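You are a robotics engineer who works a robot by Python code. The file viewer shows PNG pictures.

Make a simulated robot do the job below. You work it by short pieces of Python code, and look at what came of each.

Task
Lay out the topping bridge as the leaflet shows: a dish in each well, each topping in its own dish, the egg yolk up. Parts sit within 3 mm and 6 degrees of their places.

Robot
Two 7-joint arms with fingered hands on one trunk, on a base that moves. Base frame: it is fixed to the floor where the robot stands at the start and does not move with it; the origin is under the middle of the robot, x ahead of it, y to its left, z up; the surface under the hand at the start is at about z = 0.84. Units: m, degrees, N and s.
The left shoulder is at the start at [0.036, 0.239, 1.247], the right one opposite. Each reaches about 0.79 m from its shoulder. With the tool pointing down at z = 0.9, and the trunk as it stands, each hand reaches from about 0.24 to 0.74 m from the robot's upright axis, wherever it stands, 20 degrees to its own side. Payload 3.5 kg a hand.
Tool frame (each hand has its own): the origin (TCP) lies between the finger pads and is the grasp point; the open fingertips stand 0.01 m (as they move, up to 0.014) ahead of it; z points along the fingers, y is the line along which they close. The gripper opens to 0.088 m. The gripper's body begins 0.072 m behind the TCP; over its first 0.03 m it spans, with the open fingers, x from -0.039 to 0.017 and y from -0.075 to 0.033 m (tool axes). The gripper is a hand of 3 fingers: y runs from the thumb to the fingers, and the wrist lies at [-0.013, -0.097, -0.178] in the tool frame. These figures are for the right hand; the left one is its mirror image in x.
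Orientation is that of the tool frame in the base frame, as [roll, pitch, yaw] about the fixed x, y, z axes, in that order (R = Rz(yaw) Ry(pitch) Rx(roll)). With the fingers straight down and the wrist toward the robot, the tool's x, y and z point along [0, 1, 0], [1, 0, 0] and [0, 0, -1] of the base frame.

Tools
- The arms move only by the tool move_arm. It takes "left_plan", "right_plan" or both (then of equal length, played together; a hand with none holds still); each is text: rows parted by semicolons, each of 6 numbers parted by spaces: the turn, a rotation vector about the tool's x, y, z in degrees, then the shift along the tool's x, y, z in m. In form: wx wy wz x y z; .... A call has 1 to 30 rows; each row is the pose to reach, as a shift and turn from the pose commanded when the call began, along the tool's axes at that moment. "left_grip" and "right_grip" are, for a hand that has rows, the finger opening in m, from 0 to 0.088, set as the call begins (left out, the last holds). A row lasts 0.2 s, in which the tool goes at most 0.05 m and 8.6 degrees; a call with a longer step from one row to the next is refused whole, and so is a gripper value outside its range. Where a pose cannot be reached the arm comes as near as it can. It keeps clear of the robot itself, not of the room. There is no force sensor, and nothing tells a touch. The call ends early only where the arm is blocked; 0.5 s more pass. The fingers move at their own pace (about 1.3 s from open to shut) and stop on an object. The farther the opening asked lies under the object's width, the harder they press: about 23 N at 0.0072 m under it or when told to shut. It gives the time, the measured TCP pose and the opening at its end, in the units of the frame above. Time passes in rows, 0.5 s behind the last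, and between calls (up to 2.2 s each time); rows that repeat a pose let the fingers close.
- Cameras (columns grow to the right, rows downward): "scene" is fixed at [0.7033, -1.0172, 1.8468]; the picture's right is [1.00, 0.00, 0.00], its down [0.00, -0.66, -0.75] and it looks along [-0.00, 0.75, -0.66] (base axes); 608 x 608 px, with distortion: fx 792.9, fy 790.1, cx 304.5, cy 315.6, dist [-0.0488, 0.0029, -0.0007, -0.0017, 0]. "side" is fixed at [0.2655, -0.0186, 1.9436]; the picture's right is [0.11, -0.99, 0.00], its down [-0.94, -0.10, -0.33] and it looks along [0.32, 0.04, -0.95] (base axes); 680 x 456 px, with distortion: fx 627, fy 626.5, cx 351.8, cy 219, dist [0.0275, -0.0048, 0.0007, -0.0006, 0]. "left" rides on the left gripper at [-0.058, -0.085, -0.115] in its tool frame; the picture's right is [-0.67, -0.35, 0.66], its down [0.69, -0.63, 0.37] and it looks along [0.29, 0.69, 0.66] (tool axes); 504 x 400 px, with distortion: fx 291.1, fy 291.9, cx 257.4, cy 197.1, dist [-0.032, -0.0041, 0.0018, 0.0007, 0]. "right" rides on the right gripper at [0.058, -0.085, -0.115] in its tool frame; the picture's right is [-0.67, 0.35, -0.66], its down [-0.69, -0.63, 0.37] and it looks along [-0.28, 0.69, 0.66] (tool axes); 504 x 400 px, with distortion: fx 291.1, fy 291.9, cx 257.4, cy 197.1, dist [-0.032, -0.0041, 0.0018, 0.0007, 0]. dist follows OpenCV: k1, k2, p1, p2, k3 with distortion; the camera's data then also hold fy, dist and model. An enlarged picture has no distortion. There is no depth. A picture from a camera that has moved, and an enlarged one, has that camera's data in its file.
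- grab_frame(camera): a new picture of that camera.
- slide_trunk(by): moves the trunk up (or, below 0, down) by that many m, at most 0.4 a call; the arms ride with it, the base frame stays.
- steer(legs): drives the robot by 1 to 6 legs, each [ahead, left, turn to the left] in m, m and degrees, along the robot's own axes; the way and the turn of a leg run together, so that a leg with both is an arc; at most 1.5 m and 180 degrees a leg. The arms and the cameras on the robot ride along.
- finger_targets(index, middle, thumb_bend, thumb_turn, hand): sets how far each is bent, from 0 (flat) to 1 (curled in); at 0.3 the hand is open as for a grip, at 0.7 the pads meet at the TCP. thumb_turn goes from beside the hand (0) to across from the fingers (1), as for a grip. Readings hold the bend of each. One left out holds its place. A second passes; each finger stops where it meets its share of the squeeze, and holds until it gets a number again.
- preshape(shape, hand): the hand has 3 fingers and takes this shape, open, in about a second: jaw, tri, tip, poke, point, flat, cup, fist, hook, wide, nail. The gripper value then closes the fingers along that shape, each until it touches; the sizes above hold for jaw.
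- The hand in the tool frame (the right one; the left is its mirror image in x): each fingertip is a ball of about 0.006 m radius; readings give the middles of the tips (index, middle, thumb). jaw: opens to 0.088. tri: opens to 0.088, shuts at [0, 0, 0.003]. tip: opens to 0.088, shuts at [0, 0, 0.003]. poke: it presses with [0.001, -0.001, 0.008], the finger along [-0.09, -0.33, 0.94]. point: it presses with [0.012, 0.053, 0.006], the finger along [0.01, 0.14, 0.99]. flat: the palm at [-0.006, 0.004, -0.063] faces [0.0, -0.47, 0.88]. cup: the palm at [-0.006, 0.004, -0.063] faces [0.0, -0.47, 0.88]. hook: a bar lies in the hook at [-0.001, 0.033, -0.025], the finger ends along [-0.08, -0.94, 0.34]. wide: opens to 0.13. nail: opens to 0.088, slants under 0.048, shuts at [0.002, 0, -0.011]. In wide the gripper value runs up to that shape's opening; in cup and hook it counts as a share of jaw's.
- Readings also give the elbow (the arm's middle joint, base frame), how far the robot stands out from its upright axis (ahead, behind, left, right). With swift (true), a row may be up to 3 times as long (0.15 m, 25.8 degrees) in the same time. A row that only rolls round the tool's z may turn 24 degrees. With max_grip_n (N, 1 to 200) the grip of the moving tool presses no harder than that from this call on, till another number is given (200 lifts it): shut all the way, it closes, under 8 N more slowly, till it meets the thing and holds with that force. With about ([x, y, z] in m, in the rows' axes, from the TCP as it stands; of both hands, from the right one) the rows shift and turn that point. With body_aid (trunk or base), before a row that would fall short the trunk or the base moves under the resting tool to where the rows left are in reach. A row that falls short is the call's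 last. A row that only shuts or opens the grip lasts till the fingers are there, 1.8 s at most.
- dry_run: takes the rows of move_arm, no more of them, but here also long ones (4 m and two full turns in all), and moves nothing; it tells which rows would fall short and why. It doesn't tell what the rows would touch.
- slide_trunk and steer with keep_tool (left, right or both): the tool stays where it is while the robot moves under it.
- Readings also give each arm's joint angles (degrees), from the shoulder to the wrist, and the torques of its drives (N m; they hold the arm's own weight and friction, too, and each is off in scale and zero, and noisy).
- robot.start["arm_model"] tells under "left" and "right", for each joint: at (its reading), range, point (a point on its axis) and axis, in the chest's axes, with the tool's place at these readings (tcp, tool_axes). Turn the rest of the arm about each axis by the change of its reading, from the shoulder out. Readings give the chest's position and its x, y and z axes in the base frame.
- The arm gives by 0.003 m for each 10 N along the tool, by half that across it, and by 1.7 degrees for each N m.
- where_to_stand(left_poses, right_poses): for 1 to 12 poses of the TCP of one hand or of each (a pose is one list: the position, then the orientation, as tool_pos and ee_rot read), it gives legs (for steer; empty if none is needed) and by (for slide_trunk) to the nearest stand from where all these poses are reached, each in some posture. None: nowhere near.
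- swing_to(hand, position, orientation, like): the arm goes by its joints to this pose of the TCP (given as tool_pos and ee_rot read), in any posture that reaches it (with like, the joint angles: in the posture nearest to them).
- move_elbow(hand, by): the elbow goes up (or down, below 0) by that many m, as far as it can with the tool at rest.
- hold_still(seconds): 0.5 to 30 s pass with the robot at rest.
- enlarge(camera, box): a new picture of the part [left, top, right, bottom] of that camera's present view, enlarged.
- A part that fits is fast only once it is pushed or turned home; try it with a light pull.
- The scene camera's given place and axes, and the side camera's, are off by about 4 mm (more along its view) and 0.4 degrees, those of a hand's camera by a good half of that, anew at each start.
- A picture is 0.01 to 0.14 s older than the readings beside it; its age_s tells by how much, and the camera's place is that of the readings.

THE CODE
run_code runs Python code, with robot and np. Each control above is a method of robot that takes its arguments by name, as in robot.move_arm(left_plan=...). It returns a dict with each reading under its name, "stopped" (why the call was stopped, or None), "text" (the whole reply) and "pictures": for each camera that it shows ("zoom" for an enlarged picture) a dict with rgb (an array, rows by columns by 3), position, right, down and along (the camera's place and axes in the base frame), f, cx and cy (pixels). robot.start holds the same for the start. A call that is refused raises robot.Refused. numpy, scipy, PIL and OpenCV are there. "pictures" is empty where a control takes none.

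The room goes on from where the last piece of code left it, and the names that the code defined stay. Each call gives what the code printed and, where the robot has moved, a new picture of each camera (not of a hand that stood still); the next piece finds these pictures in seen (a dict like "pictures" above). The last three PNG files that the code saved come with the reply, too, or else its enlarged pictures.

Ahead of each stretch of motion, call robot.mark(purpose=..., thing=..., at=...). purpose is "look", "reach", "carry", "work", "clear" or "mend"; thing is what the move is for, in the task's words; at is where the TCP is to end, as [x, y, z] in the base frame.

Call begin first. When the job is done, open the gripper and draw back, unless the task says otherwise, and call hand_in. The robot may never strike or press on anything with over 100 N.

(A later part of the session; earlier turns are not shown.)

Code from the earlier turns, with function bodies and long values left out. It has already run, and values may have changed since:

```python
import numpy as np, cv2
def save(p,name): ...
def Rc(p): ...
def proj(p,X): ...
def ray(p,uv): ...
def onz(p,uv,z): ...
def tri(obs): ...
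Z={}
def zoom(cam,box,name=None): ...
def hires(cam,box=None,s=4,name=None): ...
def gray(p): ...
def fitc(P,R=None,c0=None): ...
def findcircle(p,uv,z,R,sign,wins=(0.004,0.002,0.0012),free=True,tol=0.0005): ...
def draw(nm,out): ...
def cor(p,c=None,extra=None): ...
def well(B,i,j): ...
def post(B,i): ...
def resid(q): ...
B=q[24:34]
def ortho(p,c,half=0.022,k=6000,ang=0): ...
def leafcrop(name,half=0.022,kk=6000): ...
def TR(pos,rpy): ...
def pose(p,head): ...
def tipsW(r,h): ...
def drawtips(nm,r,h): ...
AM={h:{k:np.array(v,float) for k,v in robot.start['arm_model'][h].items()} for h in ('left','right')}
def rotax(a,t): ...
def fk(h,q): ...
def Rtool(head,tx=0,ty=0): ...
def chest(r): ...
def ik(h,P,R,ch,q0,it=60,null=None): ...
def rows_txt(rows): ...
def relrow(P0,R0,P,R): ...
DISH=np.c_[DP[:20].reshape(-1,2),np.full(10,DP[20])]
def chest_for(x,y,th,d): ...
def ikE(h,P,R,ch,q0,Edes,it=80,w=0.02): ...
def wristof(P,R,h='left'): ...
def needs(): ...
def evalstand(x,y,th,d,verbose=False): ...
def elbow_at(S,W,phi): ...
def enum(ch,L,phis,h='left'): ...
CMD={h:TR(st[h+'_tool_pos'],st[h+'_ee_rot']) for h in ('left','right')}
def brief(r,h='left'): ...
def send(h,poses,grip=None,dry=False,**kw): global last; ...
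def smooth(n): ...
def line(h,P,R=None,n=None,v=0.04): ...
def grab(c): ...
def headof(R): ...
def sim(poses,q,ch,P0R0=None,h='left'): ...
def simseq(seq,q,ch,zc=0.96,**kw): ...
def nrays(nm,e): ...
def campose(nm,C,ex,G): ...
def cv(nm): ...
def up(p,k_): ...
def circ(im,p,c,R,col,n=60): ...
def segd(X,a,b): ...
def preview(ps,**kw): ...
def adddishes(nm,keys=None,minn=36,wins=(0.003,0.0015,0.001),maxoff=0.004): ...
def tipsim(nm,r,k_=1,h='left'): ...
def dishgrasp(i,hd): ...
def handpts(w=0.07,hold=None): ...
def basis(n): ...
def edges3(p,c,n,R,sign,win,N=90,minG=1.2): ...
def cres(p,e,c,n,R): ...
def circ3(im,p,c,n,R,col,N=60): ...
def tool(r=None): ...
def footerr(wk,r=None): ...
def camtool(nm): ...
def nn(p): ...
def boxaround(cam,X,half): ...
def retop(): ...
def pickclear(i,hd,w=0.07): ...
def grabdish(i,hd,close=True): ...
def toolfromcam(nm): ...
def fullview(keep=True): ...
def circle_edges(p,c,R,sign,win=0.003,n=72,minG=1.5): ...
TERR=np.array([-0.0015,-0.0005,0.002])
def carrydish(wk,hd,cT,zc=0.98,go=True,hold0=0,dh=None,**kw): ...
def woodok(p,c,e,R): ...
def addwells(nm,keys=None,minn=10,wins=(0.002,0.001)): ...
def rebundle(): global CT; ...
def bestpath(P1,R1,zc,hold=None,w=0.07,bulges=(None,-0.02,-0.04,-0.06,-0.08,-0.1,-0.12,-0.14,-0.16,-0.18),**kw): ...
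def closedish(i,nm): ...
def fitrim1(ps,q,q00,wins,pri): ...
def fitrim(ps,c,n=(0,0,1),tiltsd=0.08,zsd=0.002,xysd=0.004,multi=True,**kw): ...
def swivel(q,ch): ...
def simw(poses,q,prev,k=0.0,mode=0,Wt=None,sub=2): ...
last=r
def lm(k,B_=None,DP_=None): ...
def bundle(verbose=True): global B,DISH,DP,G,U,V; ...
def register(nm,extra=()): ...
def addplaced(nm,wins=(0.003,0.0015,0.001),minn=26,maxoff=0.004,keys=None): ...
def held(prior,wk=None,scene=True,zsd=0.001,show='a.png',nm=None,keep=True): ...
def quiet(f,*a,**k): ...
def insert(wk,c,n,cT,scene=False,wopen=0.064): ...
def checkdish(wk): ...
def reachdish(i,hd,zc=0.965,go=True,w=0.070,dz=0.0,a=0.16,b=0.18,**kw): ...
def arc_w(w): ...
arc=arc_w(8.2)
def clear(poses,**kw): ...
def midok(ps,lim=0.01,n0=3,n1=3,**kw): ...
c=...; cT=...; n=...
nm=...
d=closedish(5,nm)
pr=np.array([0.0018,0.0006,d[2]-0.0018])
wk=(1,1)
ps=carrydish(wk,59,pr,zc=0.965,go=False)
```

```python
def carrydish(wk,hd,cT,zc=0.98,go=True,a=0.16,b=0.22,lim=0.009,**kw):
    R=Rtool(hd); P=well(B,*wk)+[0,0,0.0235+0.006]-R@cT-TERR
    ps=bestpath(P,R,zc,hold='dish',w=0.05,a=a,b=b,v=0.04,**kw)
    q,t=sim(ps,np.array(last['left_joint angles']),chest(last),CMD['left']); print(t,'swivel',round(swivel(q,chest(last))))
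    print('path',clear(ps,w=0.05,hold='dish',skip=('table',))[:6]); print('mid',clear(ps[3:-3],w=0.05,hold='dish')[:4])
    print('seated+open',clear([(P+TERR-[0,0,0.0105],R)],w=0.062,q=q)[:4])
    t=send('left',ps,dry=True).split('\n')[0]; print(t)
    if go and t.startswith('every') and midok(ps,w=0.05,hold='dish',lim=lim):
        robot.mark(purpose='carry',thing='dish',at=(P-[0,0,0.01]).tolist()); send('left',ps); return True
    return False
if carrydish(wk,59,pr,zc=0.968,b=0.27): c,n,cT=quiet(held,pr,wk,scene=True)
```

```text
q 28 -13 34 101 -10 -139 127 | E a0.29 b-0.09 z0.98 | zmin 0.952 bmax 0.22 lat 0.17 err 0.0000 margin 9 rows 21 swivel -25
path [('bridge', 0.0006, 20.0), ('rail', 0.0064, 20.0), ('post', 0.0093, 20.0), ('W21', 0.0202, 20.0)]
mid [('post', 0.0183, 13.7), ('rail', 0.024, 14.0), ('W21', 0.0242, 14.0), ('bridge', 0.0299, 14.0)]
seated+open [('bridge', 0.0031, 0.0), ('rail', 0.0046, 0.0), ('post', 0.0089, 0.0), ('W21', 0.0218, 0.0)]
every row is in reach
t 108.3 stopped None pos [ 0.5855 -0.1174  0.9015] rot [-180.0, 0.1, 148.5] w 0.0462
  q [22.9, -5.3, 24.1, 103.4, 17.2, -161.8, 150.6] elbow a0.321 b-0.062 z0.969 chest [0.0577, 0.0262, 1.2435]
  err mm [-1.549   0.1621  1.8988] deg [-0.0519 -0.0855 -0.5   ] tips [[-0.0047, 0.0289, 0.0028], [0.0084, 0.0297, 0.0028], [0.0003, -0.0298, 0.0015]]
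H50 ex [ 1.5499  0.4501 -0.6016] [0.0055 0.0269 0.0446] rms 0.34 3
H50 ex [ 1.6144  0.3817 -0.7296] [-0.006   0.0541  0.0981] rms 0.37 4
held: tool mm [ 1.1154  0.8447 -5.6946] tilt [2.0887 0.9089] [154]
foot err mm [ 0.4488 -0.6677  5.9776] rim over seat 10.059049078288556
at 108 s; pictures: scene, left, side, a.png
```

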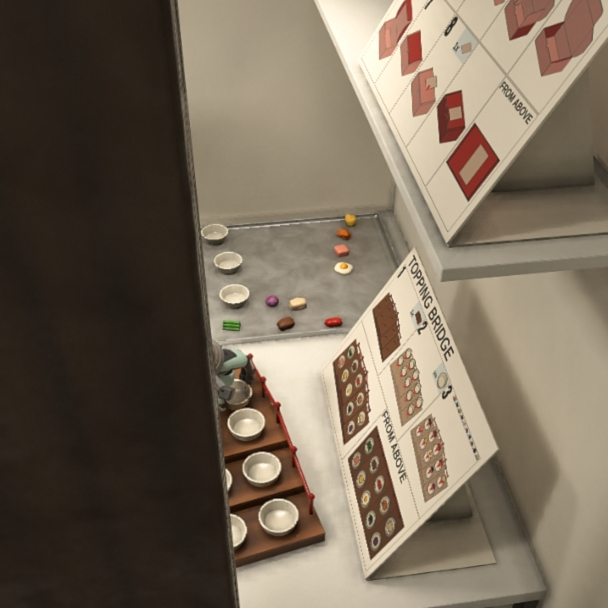

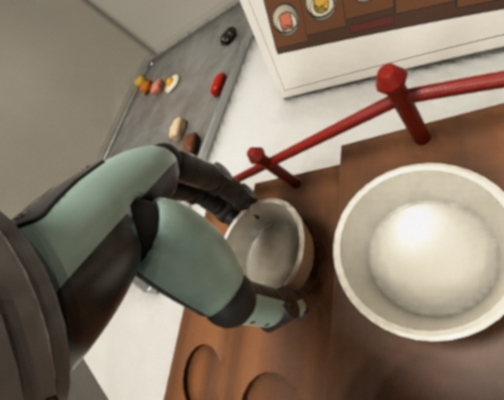

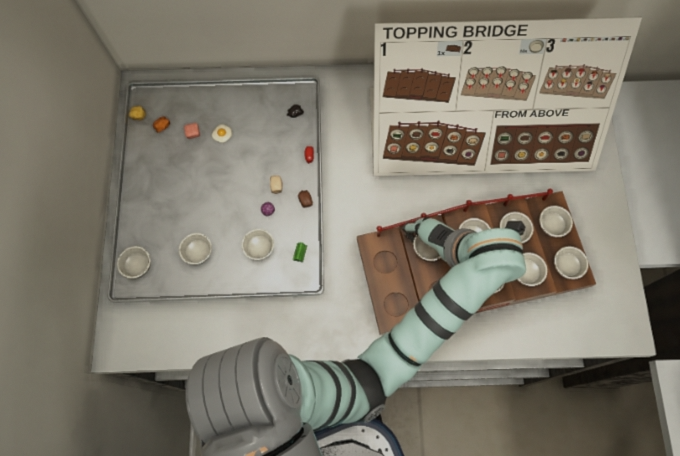

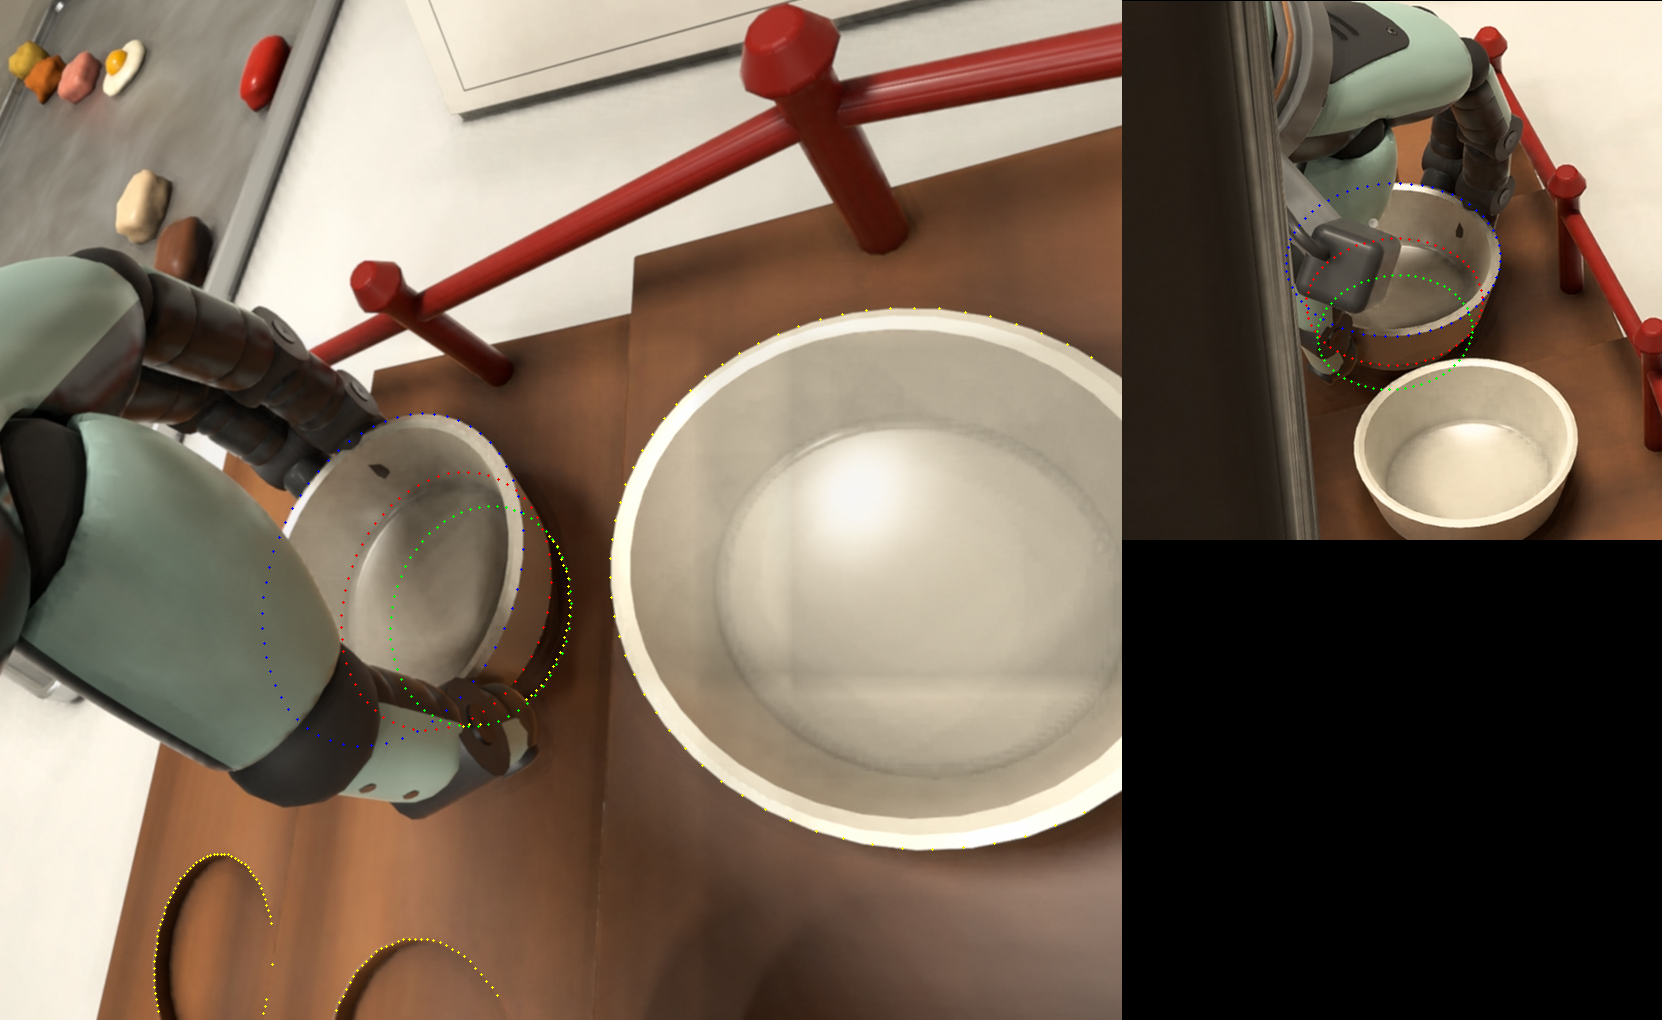

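```python
if insert(wk,c,n,cT,scene=True,wopen=0.063):
    ps=reachdish(8,38,zc=0.955,w=0.066,go=False,a=0.28); print(np.array([np.r_[p,headof(R)] for p,R in ps]))
```

```text
t 109.4 stopped None pos [ 0.5858 -0.1158  0.8901] rot [179.9, 0.1, 148.5] w 0.0457
  q [21.5, -4.1, 22.5, 102.0, 19.4, -161.4, 153.0] elbow a0.323 b-0.055 z0.965 chest [0.057, 0.0281, 1.2464]
  err mm [-0.5079  1.1784  1.1579] deg [ 0.0336 -0.1374 -0.4999] tips [[-0.0047, 0.0289, 0.0028], [0.0094, 0.0293, 0.0036], [0.0009, -0.0301, 0.0018]]
H52 ex [ 0.3974  0.4851 -0.1752] [ 0.0096  0.0791 -0.0312] rms 0.25 3
H52 ex [0.3145 0.5073 0.0318] [ 0.0211  0.0473 -0.0905] rms 0.61 4
held: tool mm [ 1.5613  0.8387 -6.2902] tilt [0.3885 0.5882] [146]
foot err mm [ 0.8834  0.798  -3.8313] rim over seat 0.2669438905778809
seated True
t 110.5 stopped None pos [ 0.5854 -0.1167  0.8915] rot [-180.0, 0.1, 148.5] w 0.0626
  q [21.4, -4.0, 22.5, 102.0, 19.4, -161.3, 153.0] elbow a0.325 b-0.052 z0.963 chest [0.0574, 0.0282, 1.2463]
  err mm [-0.9079  0.2784  2.5579] deg [-0.0519 -0.0855 -0.5   ] tips [[-0.005, 0.037, 0.0034], [0.0091, 0.0363, 0.0038], [0.0004, -0.0375, 0.0026]]
H54 ex [0.8331 0.5579 0.3666] [ 0.022   0.0724 -0.0233] rms 0.3 3
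H54 ex [0.7086 0.6498 0.5152] [ 0.0443  0.0468 -0.0862] rms 0.55 4
held: tool mm [ 1.7246  0.7939 -6.5421] tilt [-0.0692  0.1139] [159]
foot err mm [ 0.8708  0.9793 -4.0411] rim over seat 0.05882324877390377
q -35 8 31 132 28 -110 104 | E a0.28 b0.25 z1.00 | zmin 0.951 bmax 0.25 lat 0.20 err 0.0000 margin 2 rows 16 swivel 41
ends [('rail', 0.0007, 0.0), ('W11', 0.0033, 0.0), ('bridge', 0.0055, 0.0), ('table', 0.0095, 15.0), ('post', 0.0097, 0.0), ('purple', 0.0194, 15.0), ('W21', 0.0216, 0.3)]
mid []
every row is in reach
[[ 0.5863 -0.117   0.8955 59.    ]
 [ 0.5863 -0.117   0.9099 59.    ]
 [ 0.5863 -0.117   0.9319 59.    ]
 [ 0.5992 -0.1031  0.9509 57.8573]
 [ 0.621  -0.0718  0.955  55.5522]
 [ 0.6366 -0.0366  0.955  53.2298]
 [ 0.6452  0.0008  0.955  50.9053]
 [ 0.6464  0.0393  0.955  48.5761]
 [ 0.6402  0.0772  0.9549 46.24  ]
 [ 0.6267  0.113   0.9512 43.9088]
 [ 0.6068  0.1447  0.9424 41.624 ]
 [ 0.5825  0.1703  0.9272 39.469 ]
 [ 0.5644  0.1841  0.9055 38.0841]
 [ 0.5633  0.1848  0.8834 38.    ]
 [ 0.5633  0.1848  0.8691 38.    ]
 [ 0.5633  0.1848  0.8625 38.    ]]
at 111 s; pictures: scene, left, side, a.png
```

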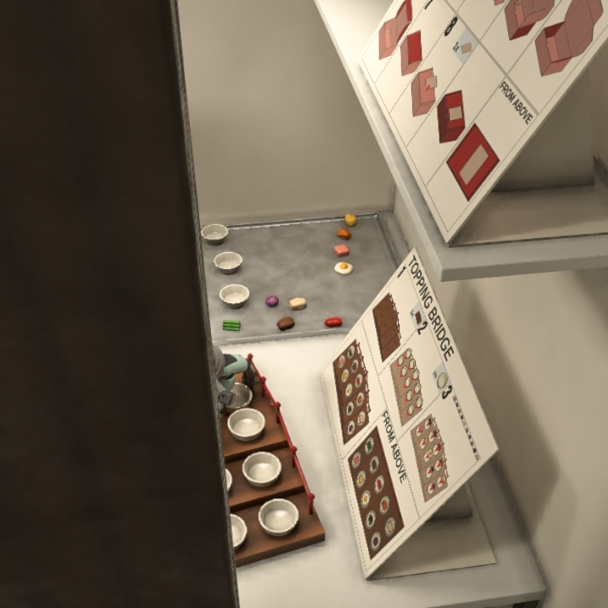

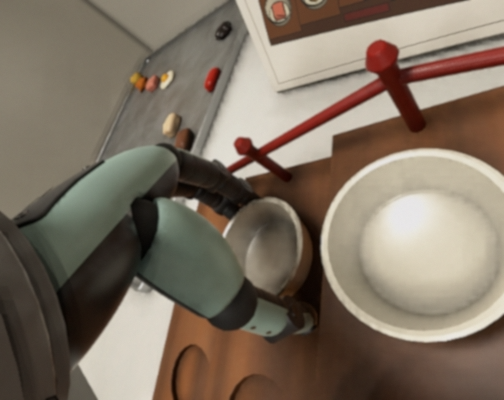

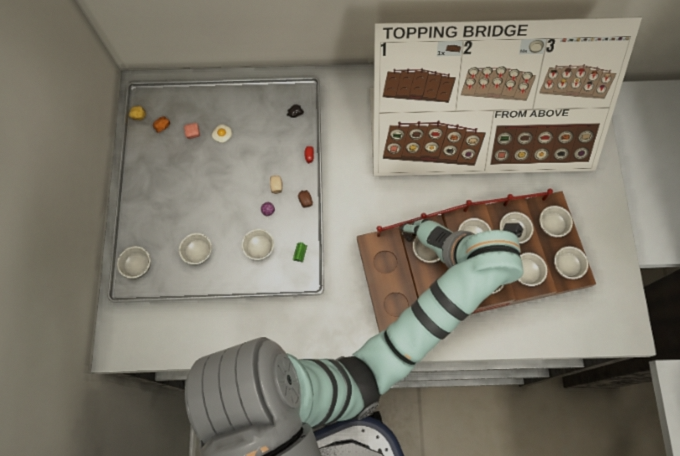

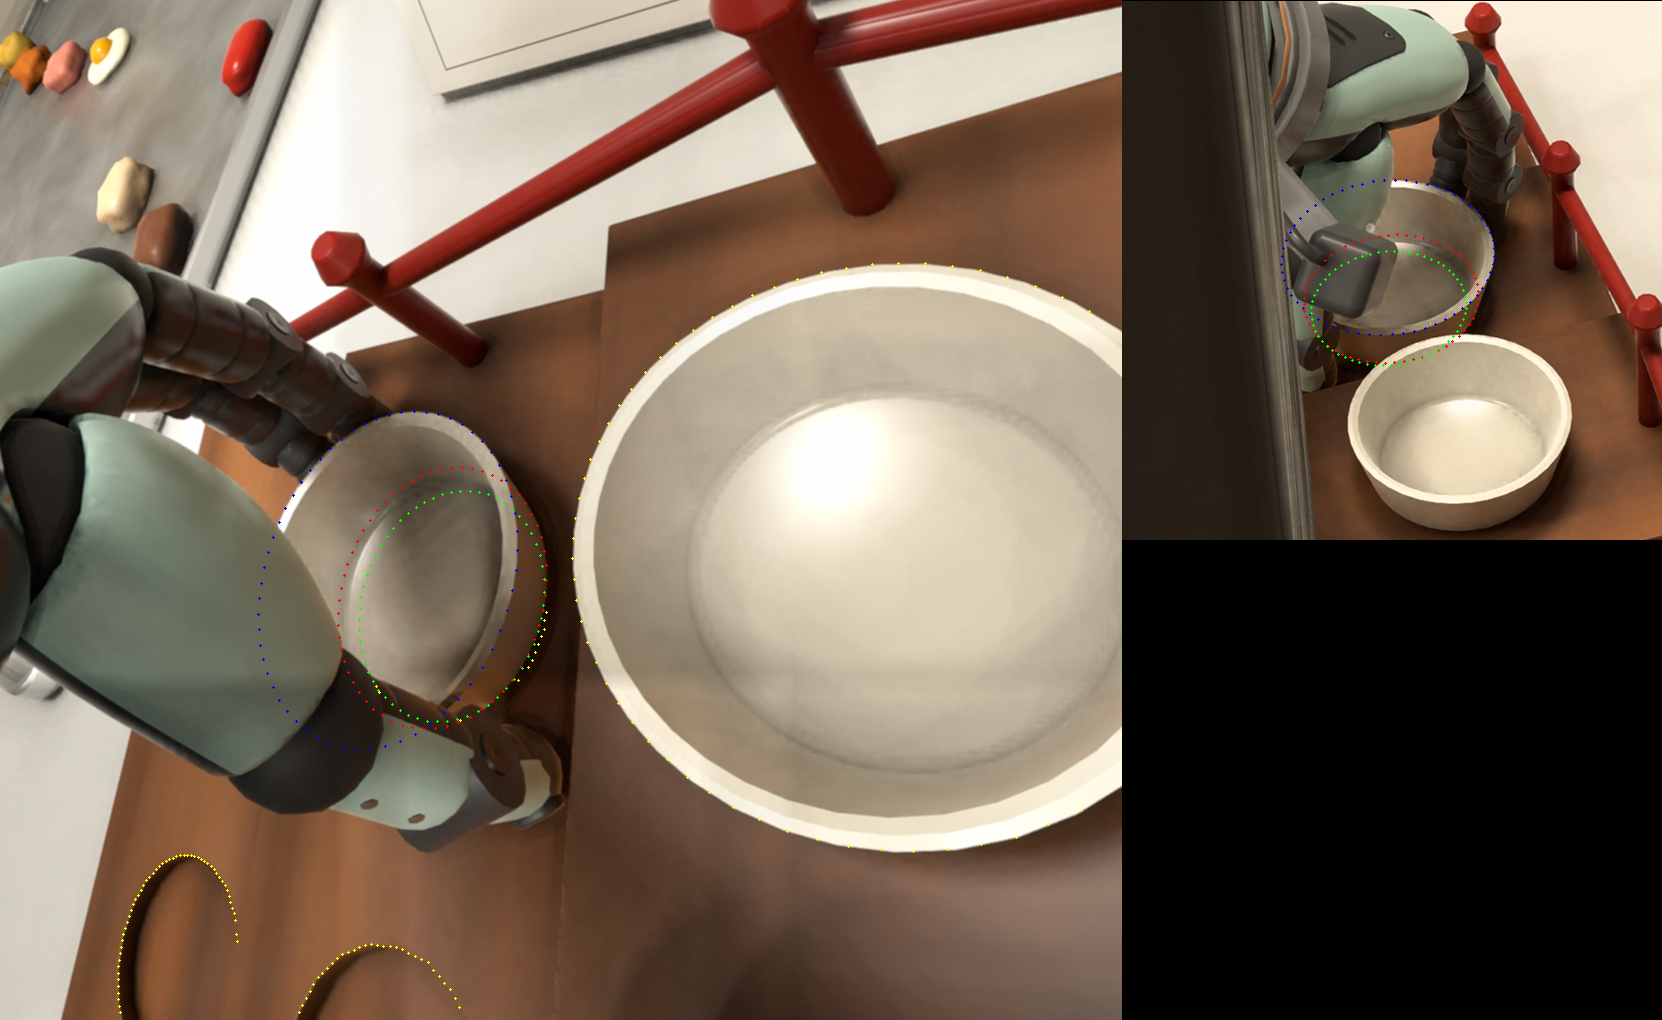

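```python
def reach2(i,hd,zc,a=0.28,lim=0.009,**kw):
    P,R=dishgrasp(i,hd); P=P-[0,0,0.001]
    ps=bestpath(P+[0,0,0.022],R,zc,w=0.063,a=a,b=0.1,**kw)
    q,t=sim(ps,np.array(last['left_joint angles']),chest(last),CMD['left']); print(t,'swivel',round(swivel(q,chest(last))))
    print(clear(ps,w=0.063)[:6]); t=send('left',ps,dry=True).split('\n')[0]; print(t)
    if not(t.startswith('every') and midok(ps,w=0.063,n0=3,n1=2,lim=lim)): return False
    robot.mark(purpose='reach',thing='dish',at=P.tolist()); r=send('left',ps)
    if r['stopped']: return False
    send('left',line('left',P,R,n=3),grip=0.068); return True
if reach2(8,32,0.952):
    nm=fullview(); checkdish((1,1)); P,R=toolfromcam(nm); print('dish in tool',R.T@(DISH[8]-P)*1000); save(Z[nm],'a.png')
```

```text
q -38 10 32 136 33 -109 100 | E a0.28 b0.27 z1.01 | zmin 0.953 bmax 0.27 lat 0.20 err 0.0000 margin 2 rows 15 swivel 46
[('W11', 0.0018, 0.0), ('rail', 0.0019, 0.0), ('bridge', 0.0063, 0.0), ('post', 0.0095, 0.0), ('D8', 0.0101, 14.0), ('W21', 0.0218, 0.7)]
every row is in reach
t 113.9 stopped None pos [0.563  0.1861 0.8858] rot [-180.0, 0.2, 121.8] w 0.0631
  q [-40.9, 13.4, 31.5, 137.1, 35.2, -109.5, 104.1] elbow a0.292 b0.281 z1.026 chest [0.0587, 0.0279, 1.2452]
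  err mm [-0.1794  1.3084  1.2781] deg [-0.1698 -0.1057 -0.2   ] tips [[-0.005, 0.037, 0.0034], [0.0099, 0.0375, 0.0041], [0.0004, -0.0375, 0.0026]]
t 114.9 stopped None pos [0.5634 0.1861 0.8638] rot [-180.0, 0.2, 121.9] w 0.0682
  q [-41.2, 13.2, 28.9, 133.5, 30.6, -104.1, 103.4] elbow a0.290 b0.281 z1.023 chest [0.0583, 0.0284, 1.2452]
  err mm [0.2206 1.3084 1.2781] deg [-0.1697 -0.1058 -0.1   ] tips [[-0.0056, 0.0403, 0.0044], [0.0101, 0.0409, 0.0039], [-0.0001, -0.0407, 0.0017]]
G56 7 [ 0.8097 -0.7211] 45
G56 8 [0.4334 0.2964] 40
G56 ex [ 0.1378  0.248  -1.0234] [-0.0277 -0.0282  0.0496] rms 0.32 2
dish (1, 1) side: off mm [0.8084 0.9216] R 0.02897 72
dish in tool [ 0.8096 -0.3826 -3.9541]
at 115 s; pictures: scene, left, side, a.png
```

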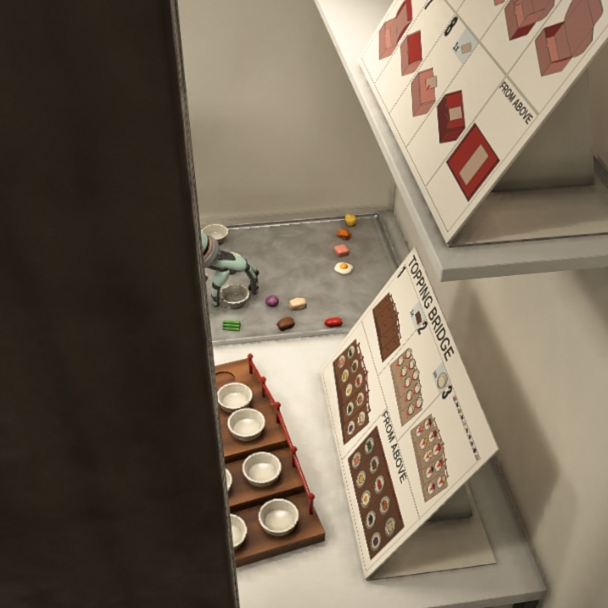

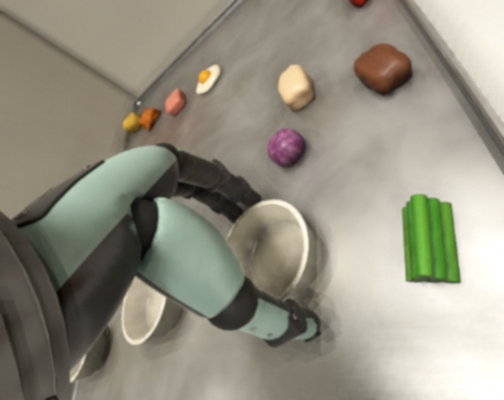

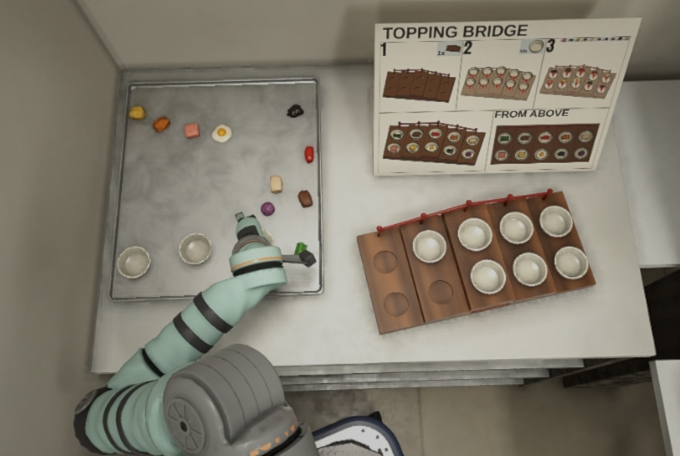

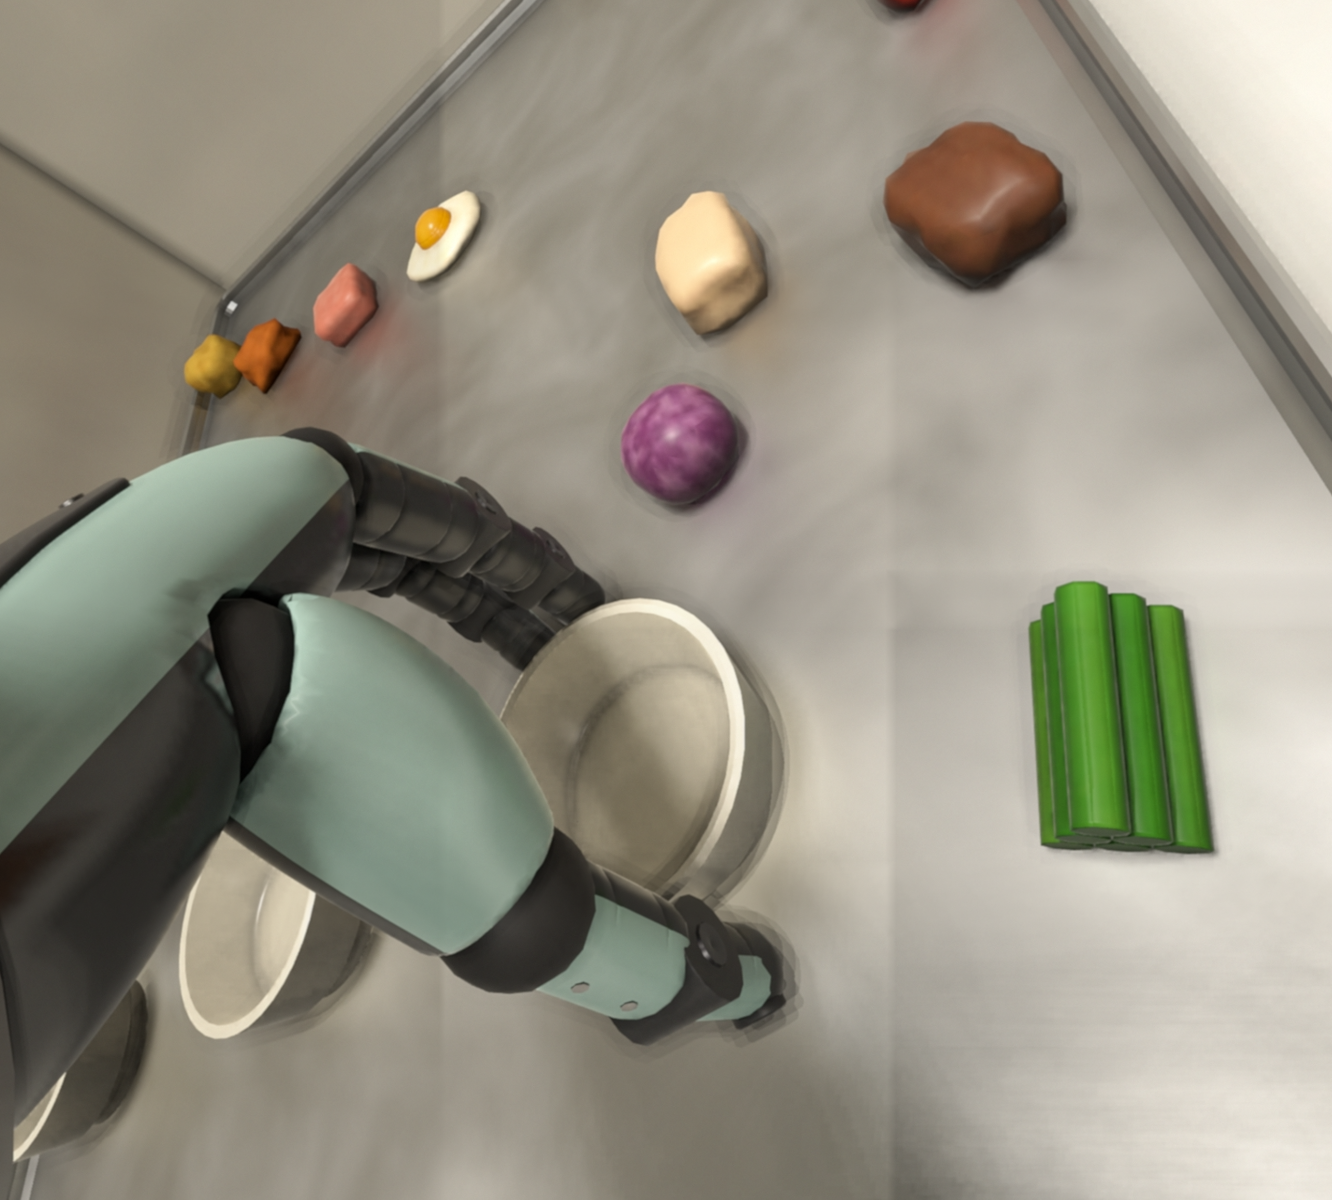

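```python
d=closedish(8,nm)
pr=np.array([0.0016,0.0006,d[2]-0.0018]); wk=(1,0)
for hd_ in (-20,-10,0,25,35,45,55): print(hd_,clear([(well(B,1,0)+[0,0,0.0138]-Rtool(hd_)@[0.0016,0.0006,0],Rtool(hd_))],w=0.063,q=np.array([20,-4,22,103,11,-152,140.]))[:3])
for hd_ in (-12,38): carrydish(wk,hd_,pr,zc=0.945,go=False)
```

```text
dish in tool mm [ 0.8096 -0.3826 -3.9541]
t 116.2 stopped None pos [0.5634 0.186  0.8639] rot [-180.0, 0.3, 121.9] w 0.0494
  q [-41.2, 13.2, 28.9, 133.6, 30.6, -104.1, 103.4] elbow a0.290 b0.281 z1.023 chest [0.0583, 0.0284, 1.2452]
  err mm [0.2206 1.2084 1.3781] deg [-0.2546 -0.1588 -0.1   ] tips [[-0.0043, 0.0311, 0.0044], [0.0105, 0.0313, 0.0025], [0.0002, -0.0304, 0.0026]]
-20 [('bridge', -0.0001, 0.0), ('W11', 0.0042, 0.0), ('W20', 0.0135, 0.0)]
-10 [('W11', -0.0026, 0.0), ('bridge', 0.0038, 0.0), ('W20', 0.0207, 0.0)]
0 [('W11', -0.0047, 0.0), ('bridge', 0.0038, 0.0), ('W20', 0.0283, 0.0)]
25 [('W11', -0.0017, 0.0), ('bridge', 0.0038, 0.0)]
35 [('W11', -0.0003, 0.0), ('bridge', 0.0038, 0.0)]
45 [('W11', 0.0024, 0.0), ('bridge', 0.0038, 0.0)]
55 [('bridge', 0.0038, 0.0), ('W11', 0.0074, 0.0), ('W20', 0.0249, 0.0)]
q 0 22 -10 128 35 -130 107 | E a0.41 b0.09 z0.96 | zmin 0.958 bmax 0.28 lat 0.30 err 0.0000 margin 5 rows 17 swivel 25
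path [('bridge', 0.0007, 16.0), ('W11', 0.0054, 16.0), ('post', 0.0102, 10.3), ('rail', 0.015, 10.0), ('W20', 0.0215, 16.0), ('purple', 0.0216, 0.0)]
mid [('post', 0.0102, 7.3), ('rail', 0.015, 7.0), ('W11', 0.0215, 10.0), ('bridge', 0.0268, 10.0)]
seated+open [('W11', -0.0014, 0.0), ('bridge', 0.0032, 0.0), ('W20', 0.0192, 0.0), ('W21', 0.0297, 0.0)]
every row is in reach
q 12 -8 5 113 15 -156 139 | E a0.28 b-0.02 z0.95 | zmin 0.955 bmax 0.28 lat 0.19 err 0.0000 margin 2 rows 17 swivel -10
path [('bridge', 0.0007, 16.0), ('W11', 0.0088, 16.0), ('post', 0.0107, 10.3), ('rail', 0.015, 10.0), ('W20', 0.0215, 14.0), ('purple', 0.0216, 0.0)]
mid [('post', 0.0107, 7.3), ('rail', 0.015, 7.0), ('W11', 0.0212, 10.0), ('W20', 0.0265, 10.0)]
seated+open [('W11', 0.0003, 0.0), ('bridge', 0.0032, 0.0)]
every row is in reach
at 116 s; pictures: scene, left, side
```

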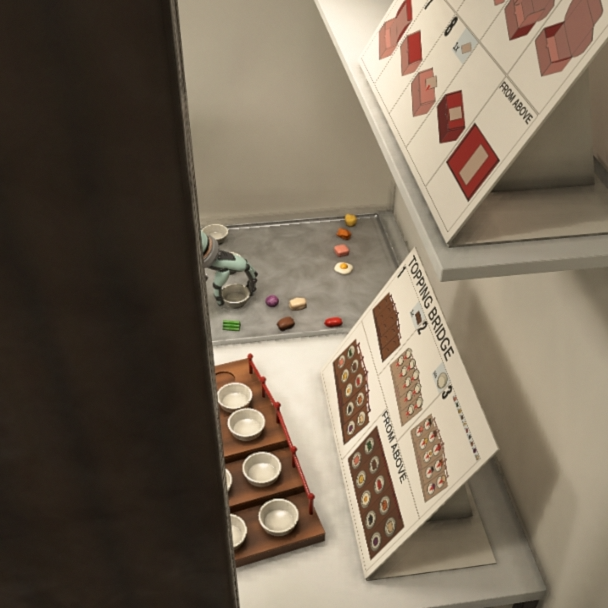

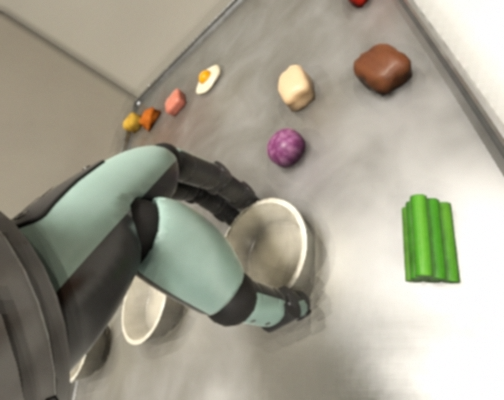

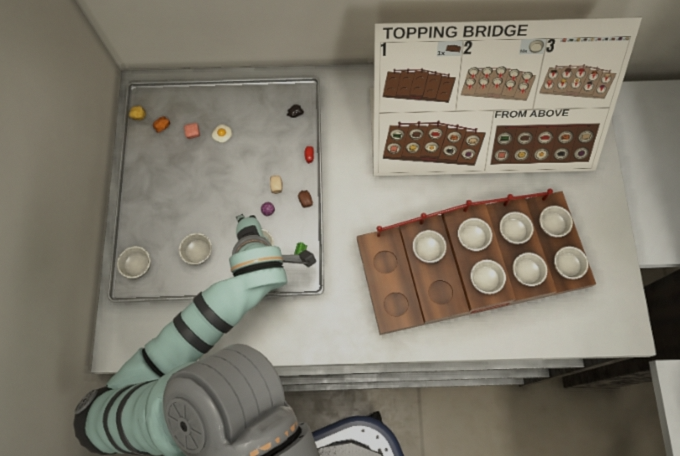

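```python
if carrydish(wk,-18,pr,zc=0.95,b=0.25): c,n,cT=quiet(held,pr,wk,scene=False,zsd=0.0007)
```

```text
q -1 26 -11 129 36 -125 102 | E a0.42 b0.10 z0.97 | zmin 0.962 bmax 0.28 lat 0.30 err 0.0000 margin 5 rows 17 swivel 30
path [('bridge', 0.0007, 16.0), ('W11', 0.0075, 16.0), ('post', 0.0133, 10.0), ('W20', 0.0188, 16.0), ('rail', 0.02, 10.0), ('purple', 0.0217, 0.0)]
mid [('post', 0.0133, 7.0), ('rail', 0.02, 7.0), ('W20', 0.0263, 10.0), ('W11', 0.0275, 9.7)]
seated+open [('bridge', 0.0007, 0.0), ('W11', 0.0027, 0.0), ('W20', 0.0148, 0.0), ('W21', 0.0288, 0.0)]
every row is in reach
t 120.1 stopped None pos [ 0.5109 -0.1425  0.9006] rot [179.9, -0.1, 71.7] w 0.0465
  q [-1.2, 27.3, -11.4, 130.6, 38.3, -126.6, 104.4] elbow a0.428 b0.103 z0.974 chest [0.0576, 0.0287, 1.2455]
  err mm [-0.3923  1.0132  0.8313] deg [ 0.0639 -0.1262 -0.3001] tips [[-0.0054, 0.0297, 0.0027], [0.0095, 0.0308, 0.0031], [-0.0004, -0.0285, 0.0035]]
H58 ex [-0.5874 -1.288  -1.099 ] [-0.0376  0.033  -0.0696] rms 0.38 5
H58 ex [-0.336  -1.2325 -1.1901] [-0.0189 -0.0313 -0.1037] rms 0.34 6
held: tool mm [ 1.5008  1.1072 -5.9633] tilt [0.8649 0.6861] [80]
foot err mm [1.317  0.3275 6.1032] rim over seat 10.198835197617301
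at 120 s; pictures: scene, left, side, a.png
```

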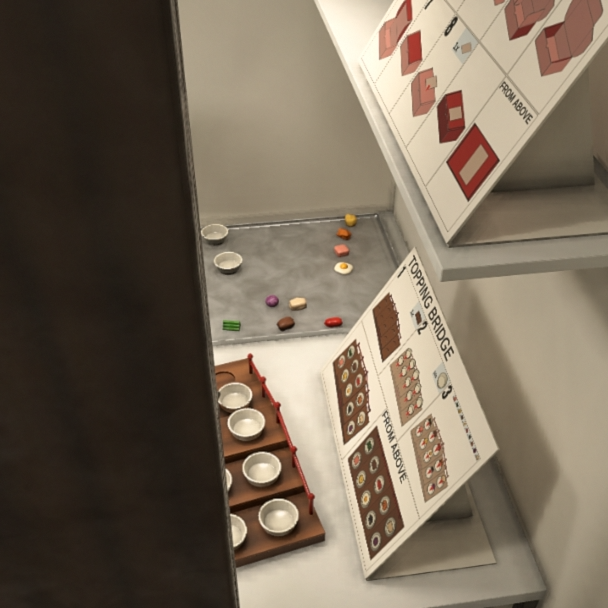

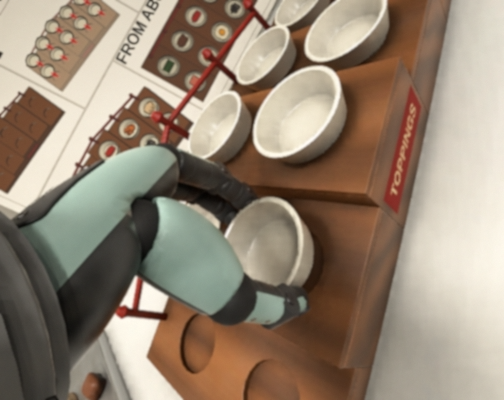

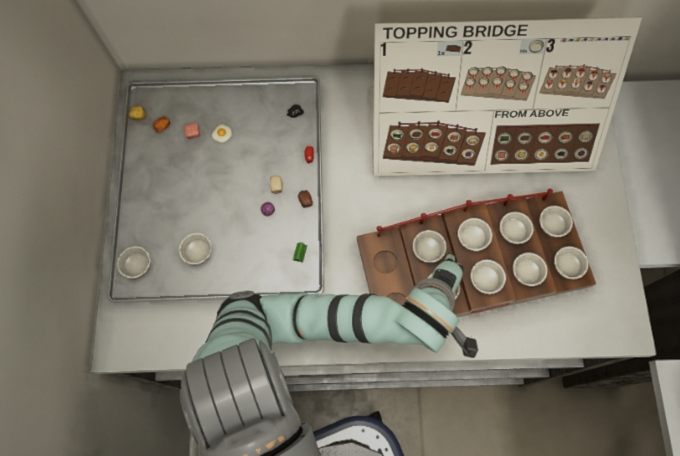

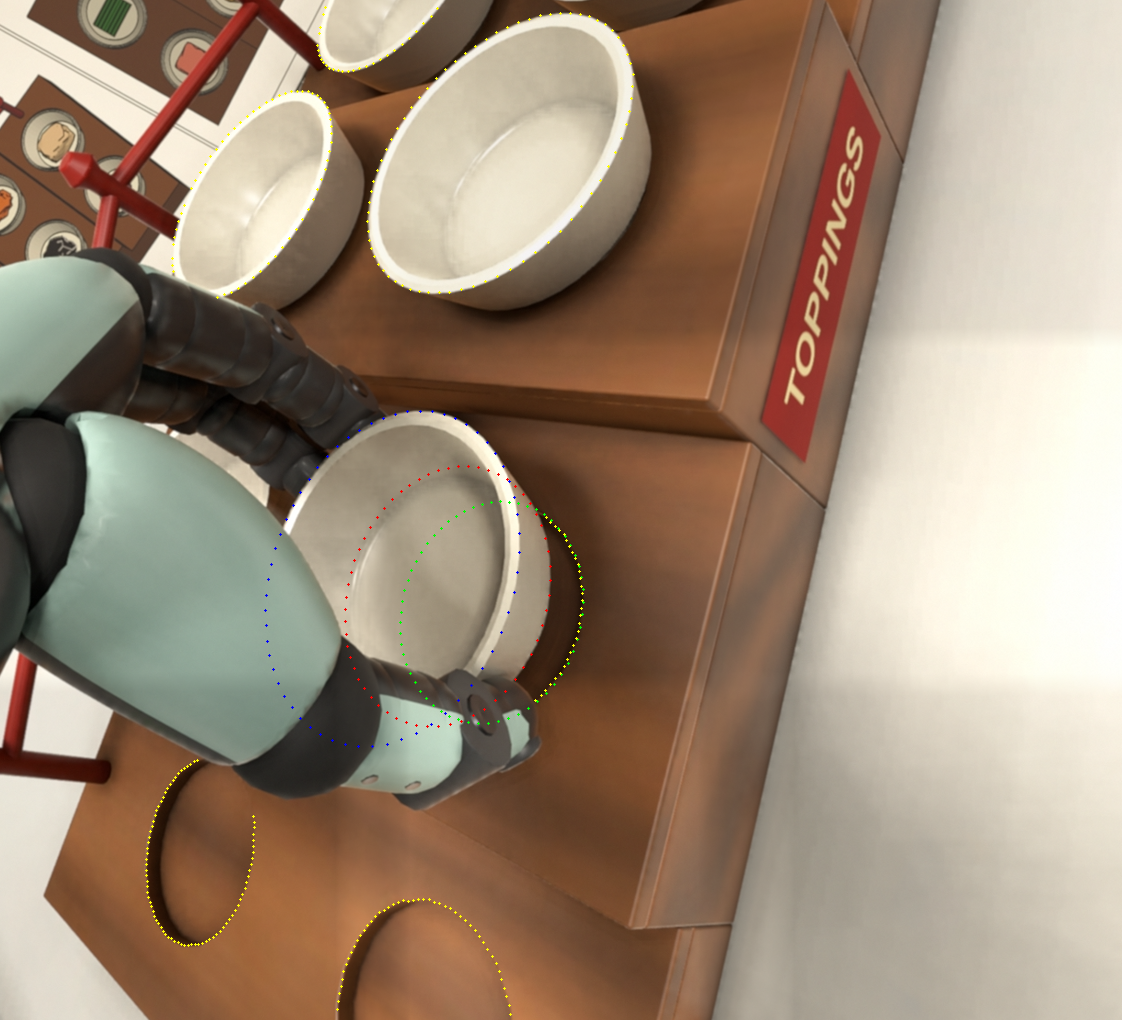

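```python
ok=insert(wk,c,n,cT,scene=False,wopen=0.061)
ch=chest(last)
def withswivel(phi,q=None):
    q=np.array(last['left_joint angles']) if q is None else q; P,R=CMD['left']; S=ch[0]+ch[1]@AM['left']['point'][1]
    return ikE('left',P,R,ch,q,elbow_at(S,wristof(P,R),phi))
def chain(q,items,cur=None):
    cur=CMD['left'] if cur is None else cur
    for nme,P,hd_,zc in items:
        ps=arc(*cur,P,Rtool(hd_),zc,a=.22,b=.2); q,t=sim(ps,q,ch,cur); cur=ps[-1]; print(' ',nme,hd_,t,'sw',round(swivel(q,ch)))
    return q
items=[('D7',DISH[7]-[0,0,.004],45,0.935),('w00',well(B,0,0)+[0,0,.014],15,0.92),('D9',DISH[9]-[0,0,.004],38,0.92),('w01',well(B,0,1)+[0,0,.014],55,0.94)]
print('now',swivel(np.array(last['left_joint angles']),ch)); chain(np.array(last['left_joint angles']),items)
for phi in (15,0):
    q,e,El=withswivel(phi); print(phi,q,El); chain(q,items)
```

```text
t 121.1 stopped None pos [ 0.5079 -0.1436  0.8917] rot [179.9, -0.1, 71.7] w 0.046
  q [-1.7, 27.9, -12.8, 129.3, 36.3, -123.8, 104.4] elbow a0.430 b0.106 z0.973 chest [0.0571, 0.0288, 1.2455]
  err mm [-1.8977  0.3458  2.7301] deg [ 0.0639 -0.1262 -0.3001] tips [[-0.0054, 0.0297, 0.0027], [0.0092, 0.0312, 0.0043], [0.0012, -0.028, 0.0033]]
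H59 ex [-0.0953  0.0683 -0.1865] [-0.0418  0.0257 -0.1681] rms 0.36 4
H59 ex [-0.1305  0.0403 -0.1824] [-0.0488  0.0389 -0.165 ] rms 0.34 4
held: tool mm [ 2.1884  2.1544 -5.9127] tilt [0.3581 0.1572] [79]
foot err mm [ 0.752   0.164  -3.7212] rim over seat 0.3782610275061271
seated True
t 122.6 stopped None pos [ 0.5082 -0.1429  0.8893] rot [180.0, -0.1, 71.7] w 0.0627
  q [-1.8, 28.0, -12.9, 129.2, 36.3, -123.7, 104.4] elbow a0.431 b0.111 z0.973 chest [0.0576, 0.0287, 1.2454]
  err mm [-1.5977  1.0458  0.3301] deg [ 0.095  -0.0312 -0.3   ] tips [[-0.0049, 0.0358, 0.0034], [0.0095, 0.0372, 0.003], [0.0006, -0.0362, 0.0034]]
H60 ex [0.108  0.516  0.2914] [-0.0553  0.0273 -0.1043] rms 0.33 4
H60 ex [0.0456 0.4318 0.3741] [-0.085   0.0526 -0.0859] rms 0.31 4
held: tool mm [ 2.0232  2.1364 -6.931 ] tilt [0.1215 0.2248] [87]
foot err mm [ 1.0761  0.2549 -4.0381] rim over seat 0.06170677699499083
now 32.41014886389138
  D7 45 q -49 7 39 129 33 -95 100 | E a0.24 b0.30 z1.05 | zmin 0.970 bmax 0.31 lat 0.27 err 0.0000 margin 9 rows 19 sw 63
  w00 15 q -10 11 -9 131 26 -143 129 | E a0.33 b0.13 z0.95 | zmin 0.946 bmax 0.31 lat 0.27 err 0.0000 margin 10 rows 18 sw 12
  D9 38 q -61 1 48 120 39 -66 71 | E a0.19 b0.32 z1.10 | zmin 0.946 bmax 0.34 lat 0.23 err 0.0000 margin 2 rows 20 sw 78
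  w01 55 q 6 -4 19 115 17 -154 142 | E a0.30 b0.02 z0.95 | zmin 0.946 bmax 0.34 lat 0.22 err 0.0000 margin 2 rows 19 sw -7
15 [  -3.5016   12.6223   -4.5814  127.7791   23.801  -117.7888   85.5118] [0.3398 0.1471 0.9491]
  D7 45 q -36 -5 53 130 30 -96 82 | E a0.22 b0.23 z1.00 | zmin 0.947 bmax 0.24 lat 0.22 err 0.0000 margin 8 rows 19 sw 43
  w00 15 q -11 -2 -3 131 7 -128 107 | E a0.27 b0.11 z0.95 | zmin 0.942 bmax 0.24 lat 0.22 err 0.0000 margin 9 rows 18 sw -3
  D9 38 q -48 -7 63 121 42 -73 55 | E a0.18 b0.27 z1.04 | zmin 0.942 bmax 0.29 lat 0.20 err 0.0000 margin 9 rows 20 sw 59
  w01 55 q 6 -6 20 115 13 -150 138 | E a0.29 b0.02 z0.95 | zmin 0.947 bmax 0.29 lat 0.20 err 0.0000 margin 6 rows 19 sw -9
0 [  -3.7089   -0.7648    2.7237  127.7626   13.2598 -110.9936   68.686 ] [0.2814 0.1158 0.9423]
  D7 45 q -24 -12 67 130 27 -96 66 | E a0.22 b0.17 z0.97 | zmin 0.942 bmax 0.17 lat 0.20 err 0.0000 margin 8 rows 19 sw 28
  w00 15 q -11 -14 3 131 -6 -115 90 | E a0.22 b0.08 z0.95 | zmin 0.944 bmax 0.17 lat 0.16 err 0.0000 margin 7 rows 18 sw -17
  D9 38 q -34 -12 79 121 44 -80 43 | E a0.19 b0.22 z1.00 | zmin 0.943 bmax 0.23 lat 0.16 err 0.0000 margin 7 rows 20 sw 44
  w01 55 q 10 -13 27 116 -4 -136 121 | E a0.26 b-0.01 z0.95 | zmin 0.947 bmax 0.24 lat 0.17 err 0.0000 margin 8 rows 19 sw -19
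at 123 s; pictures: scene, left, side, a.png
```

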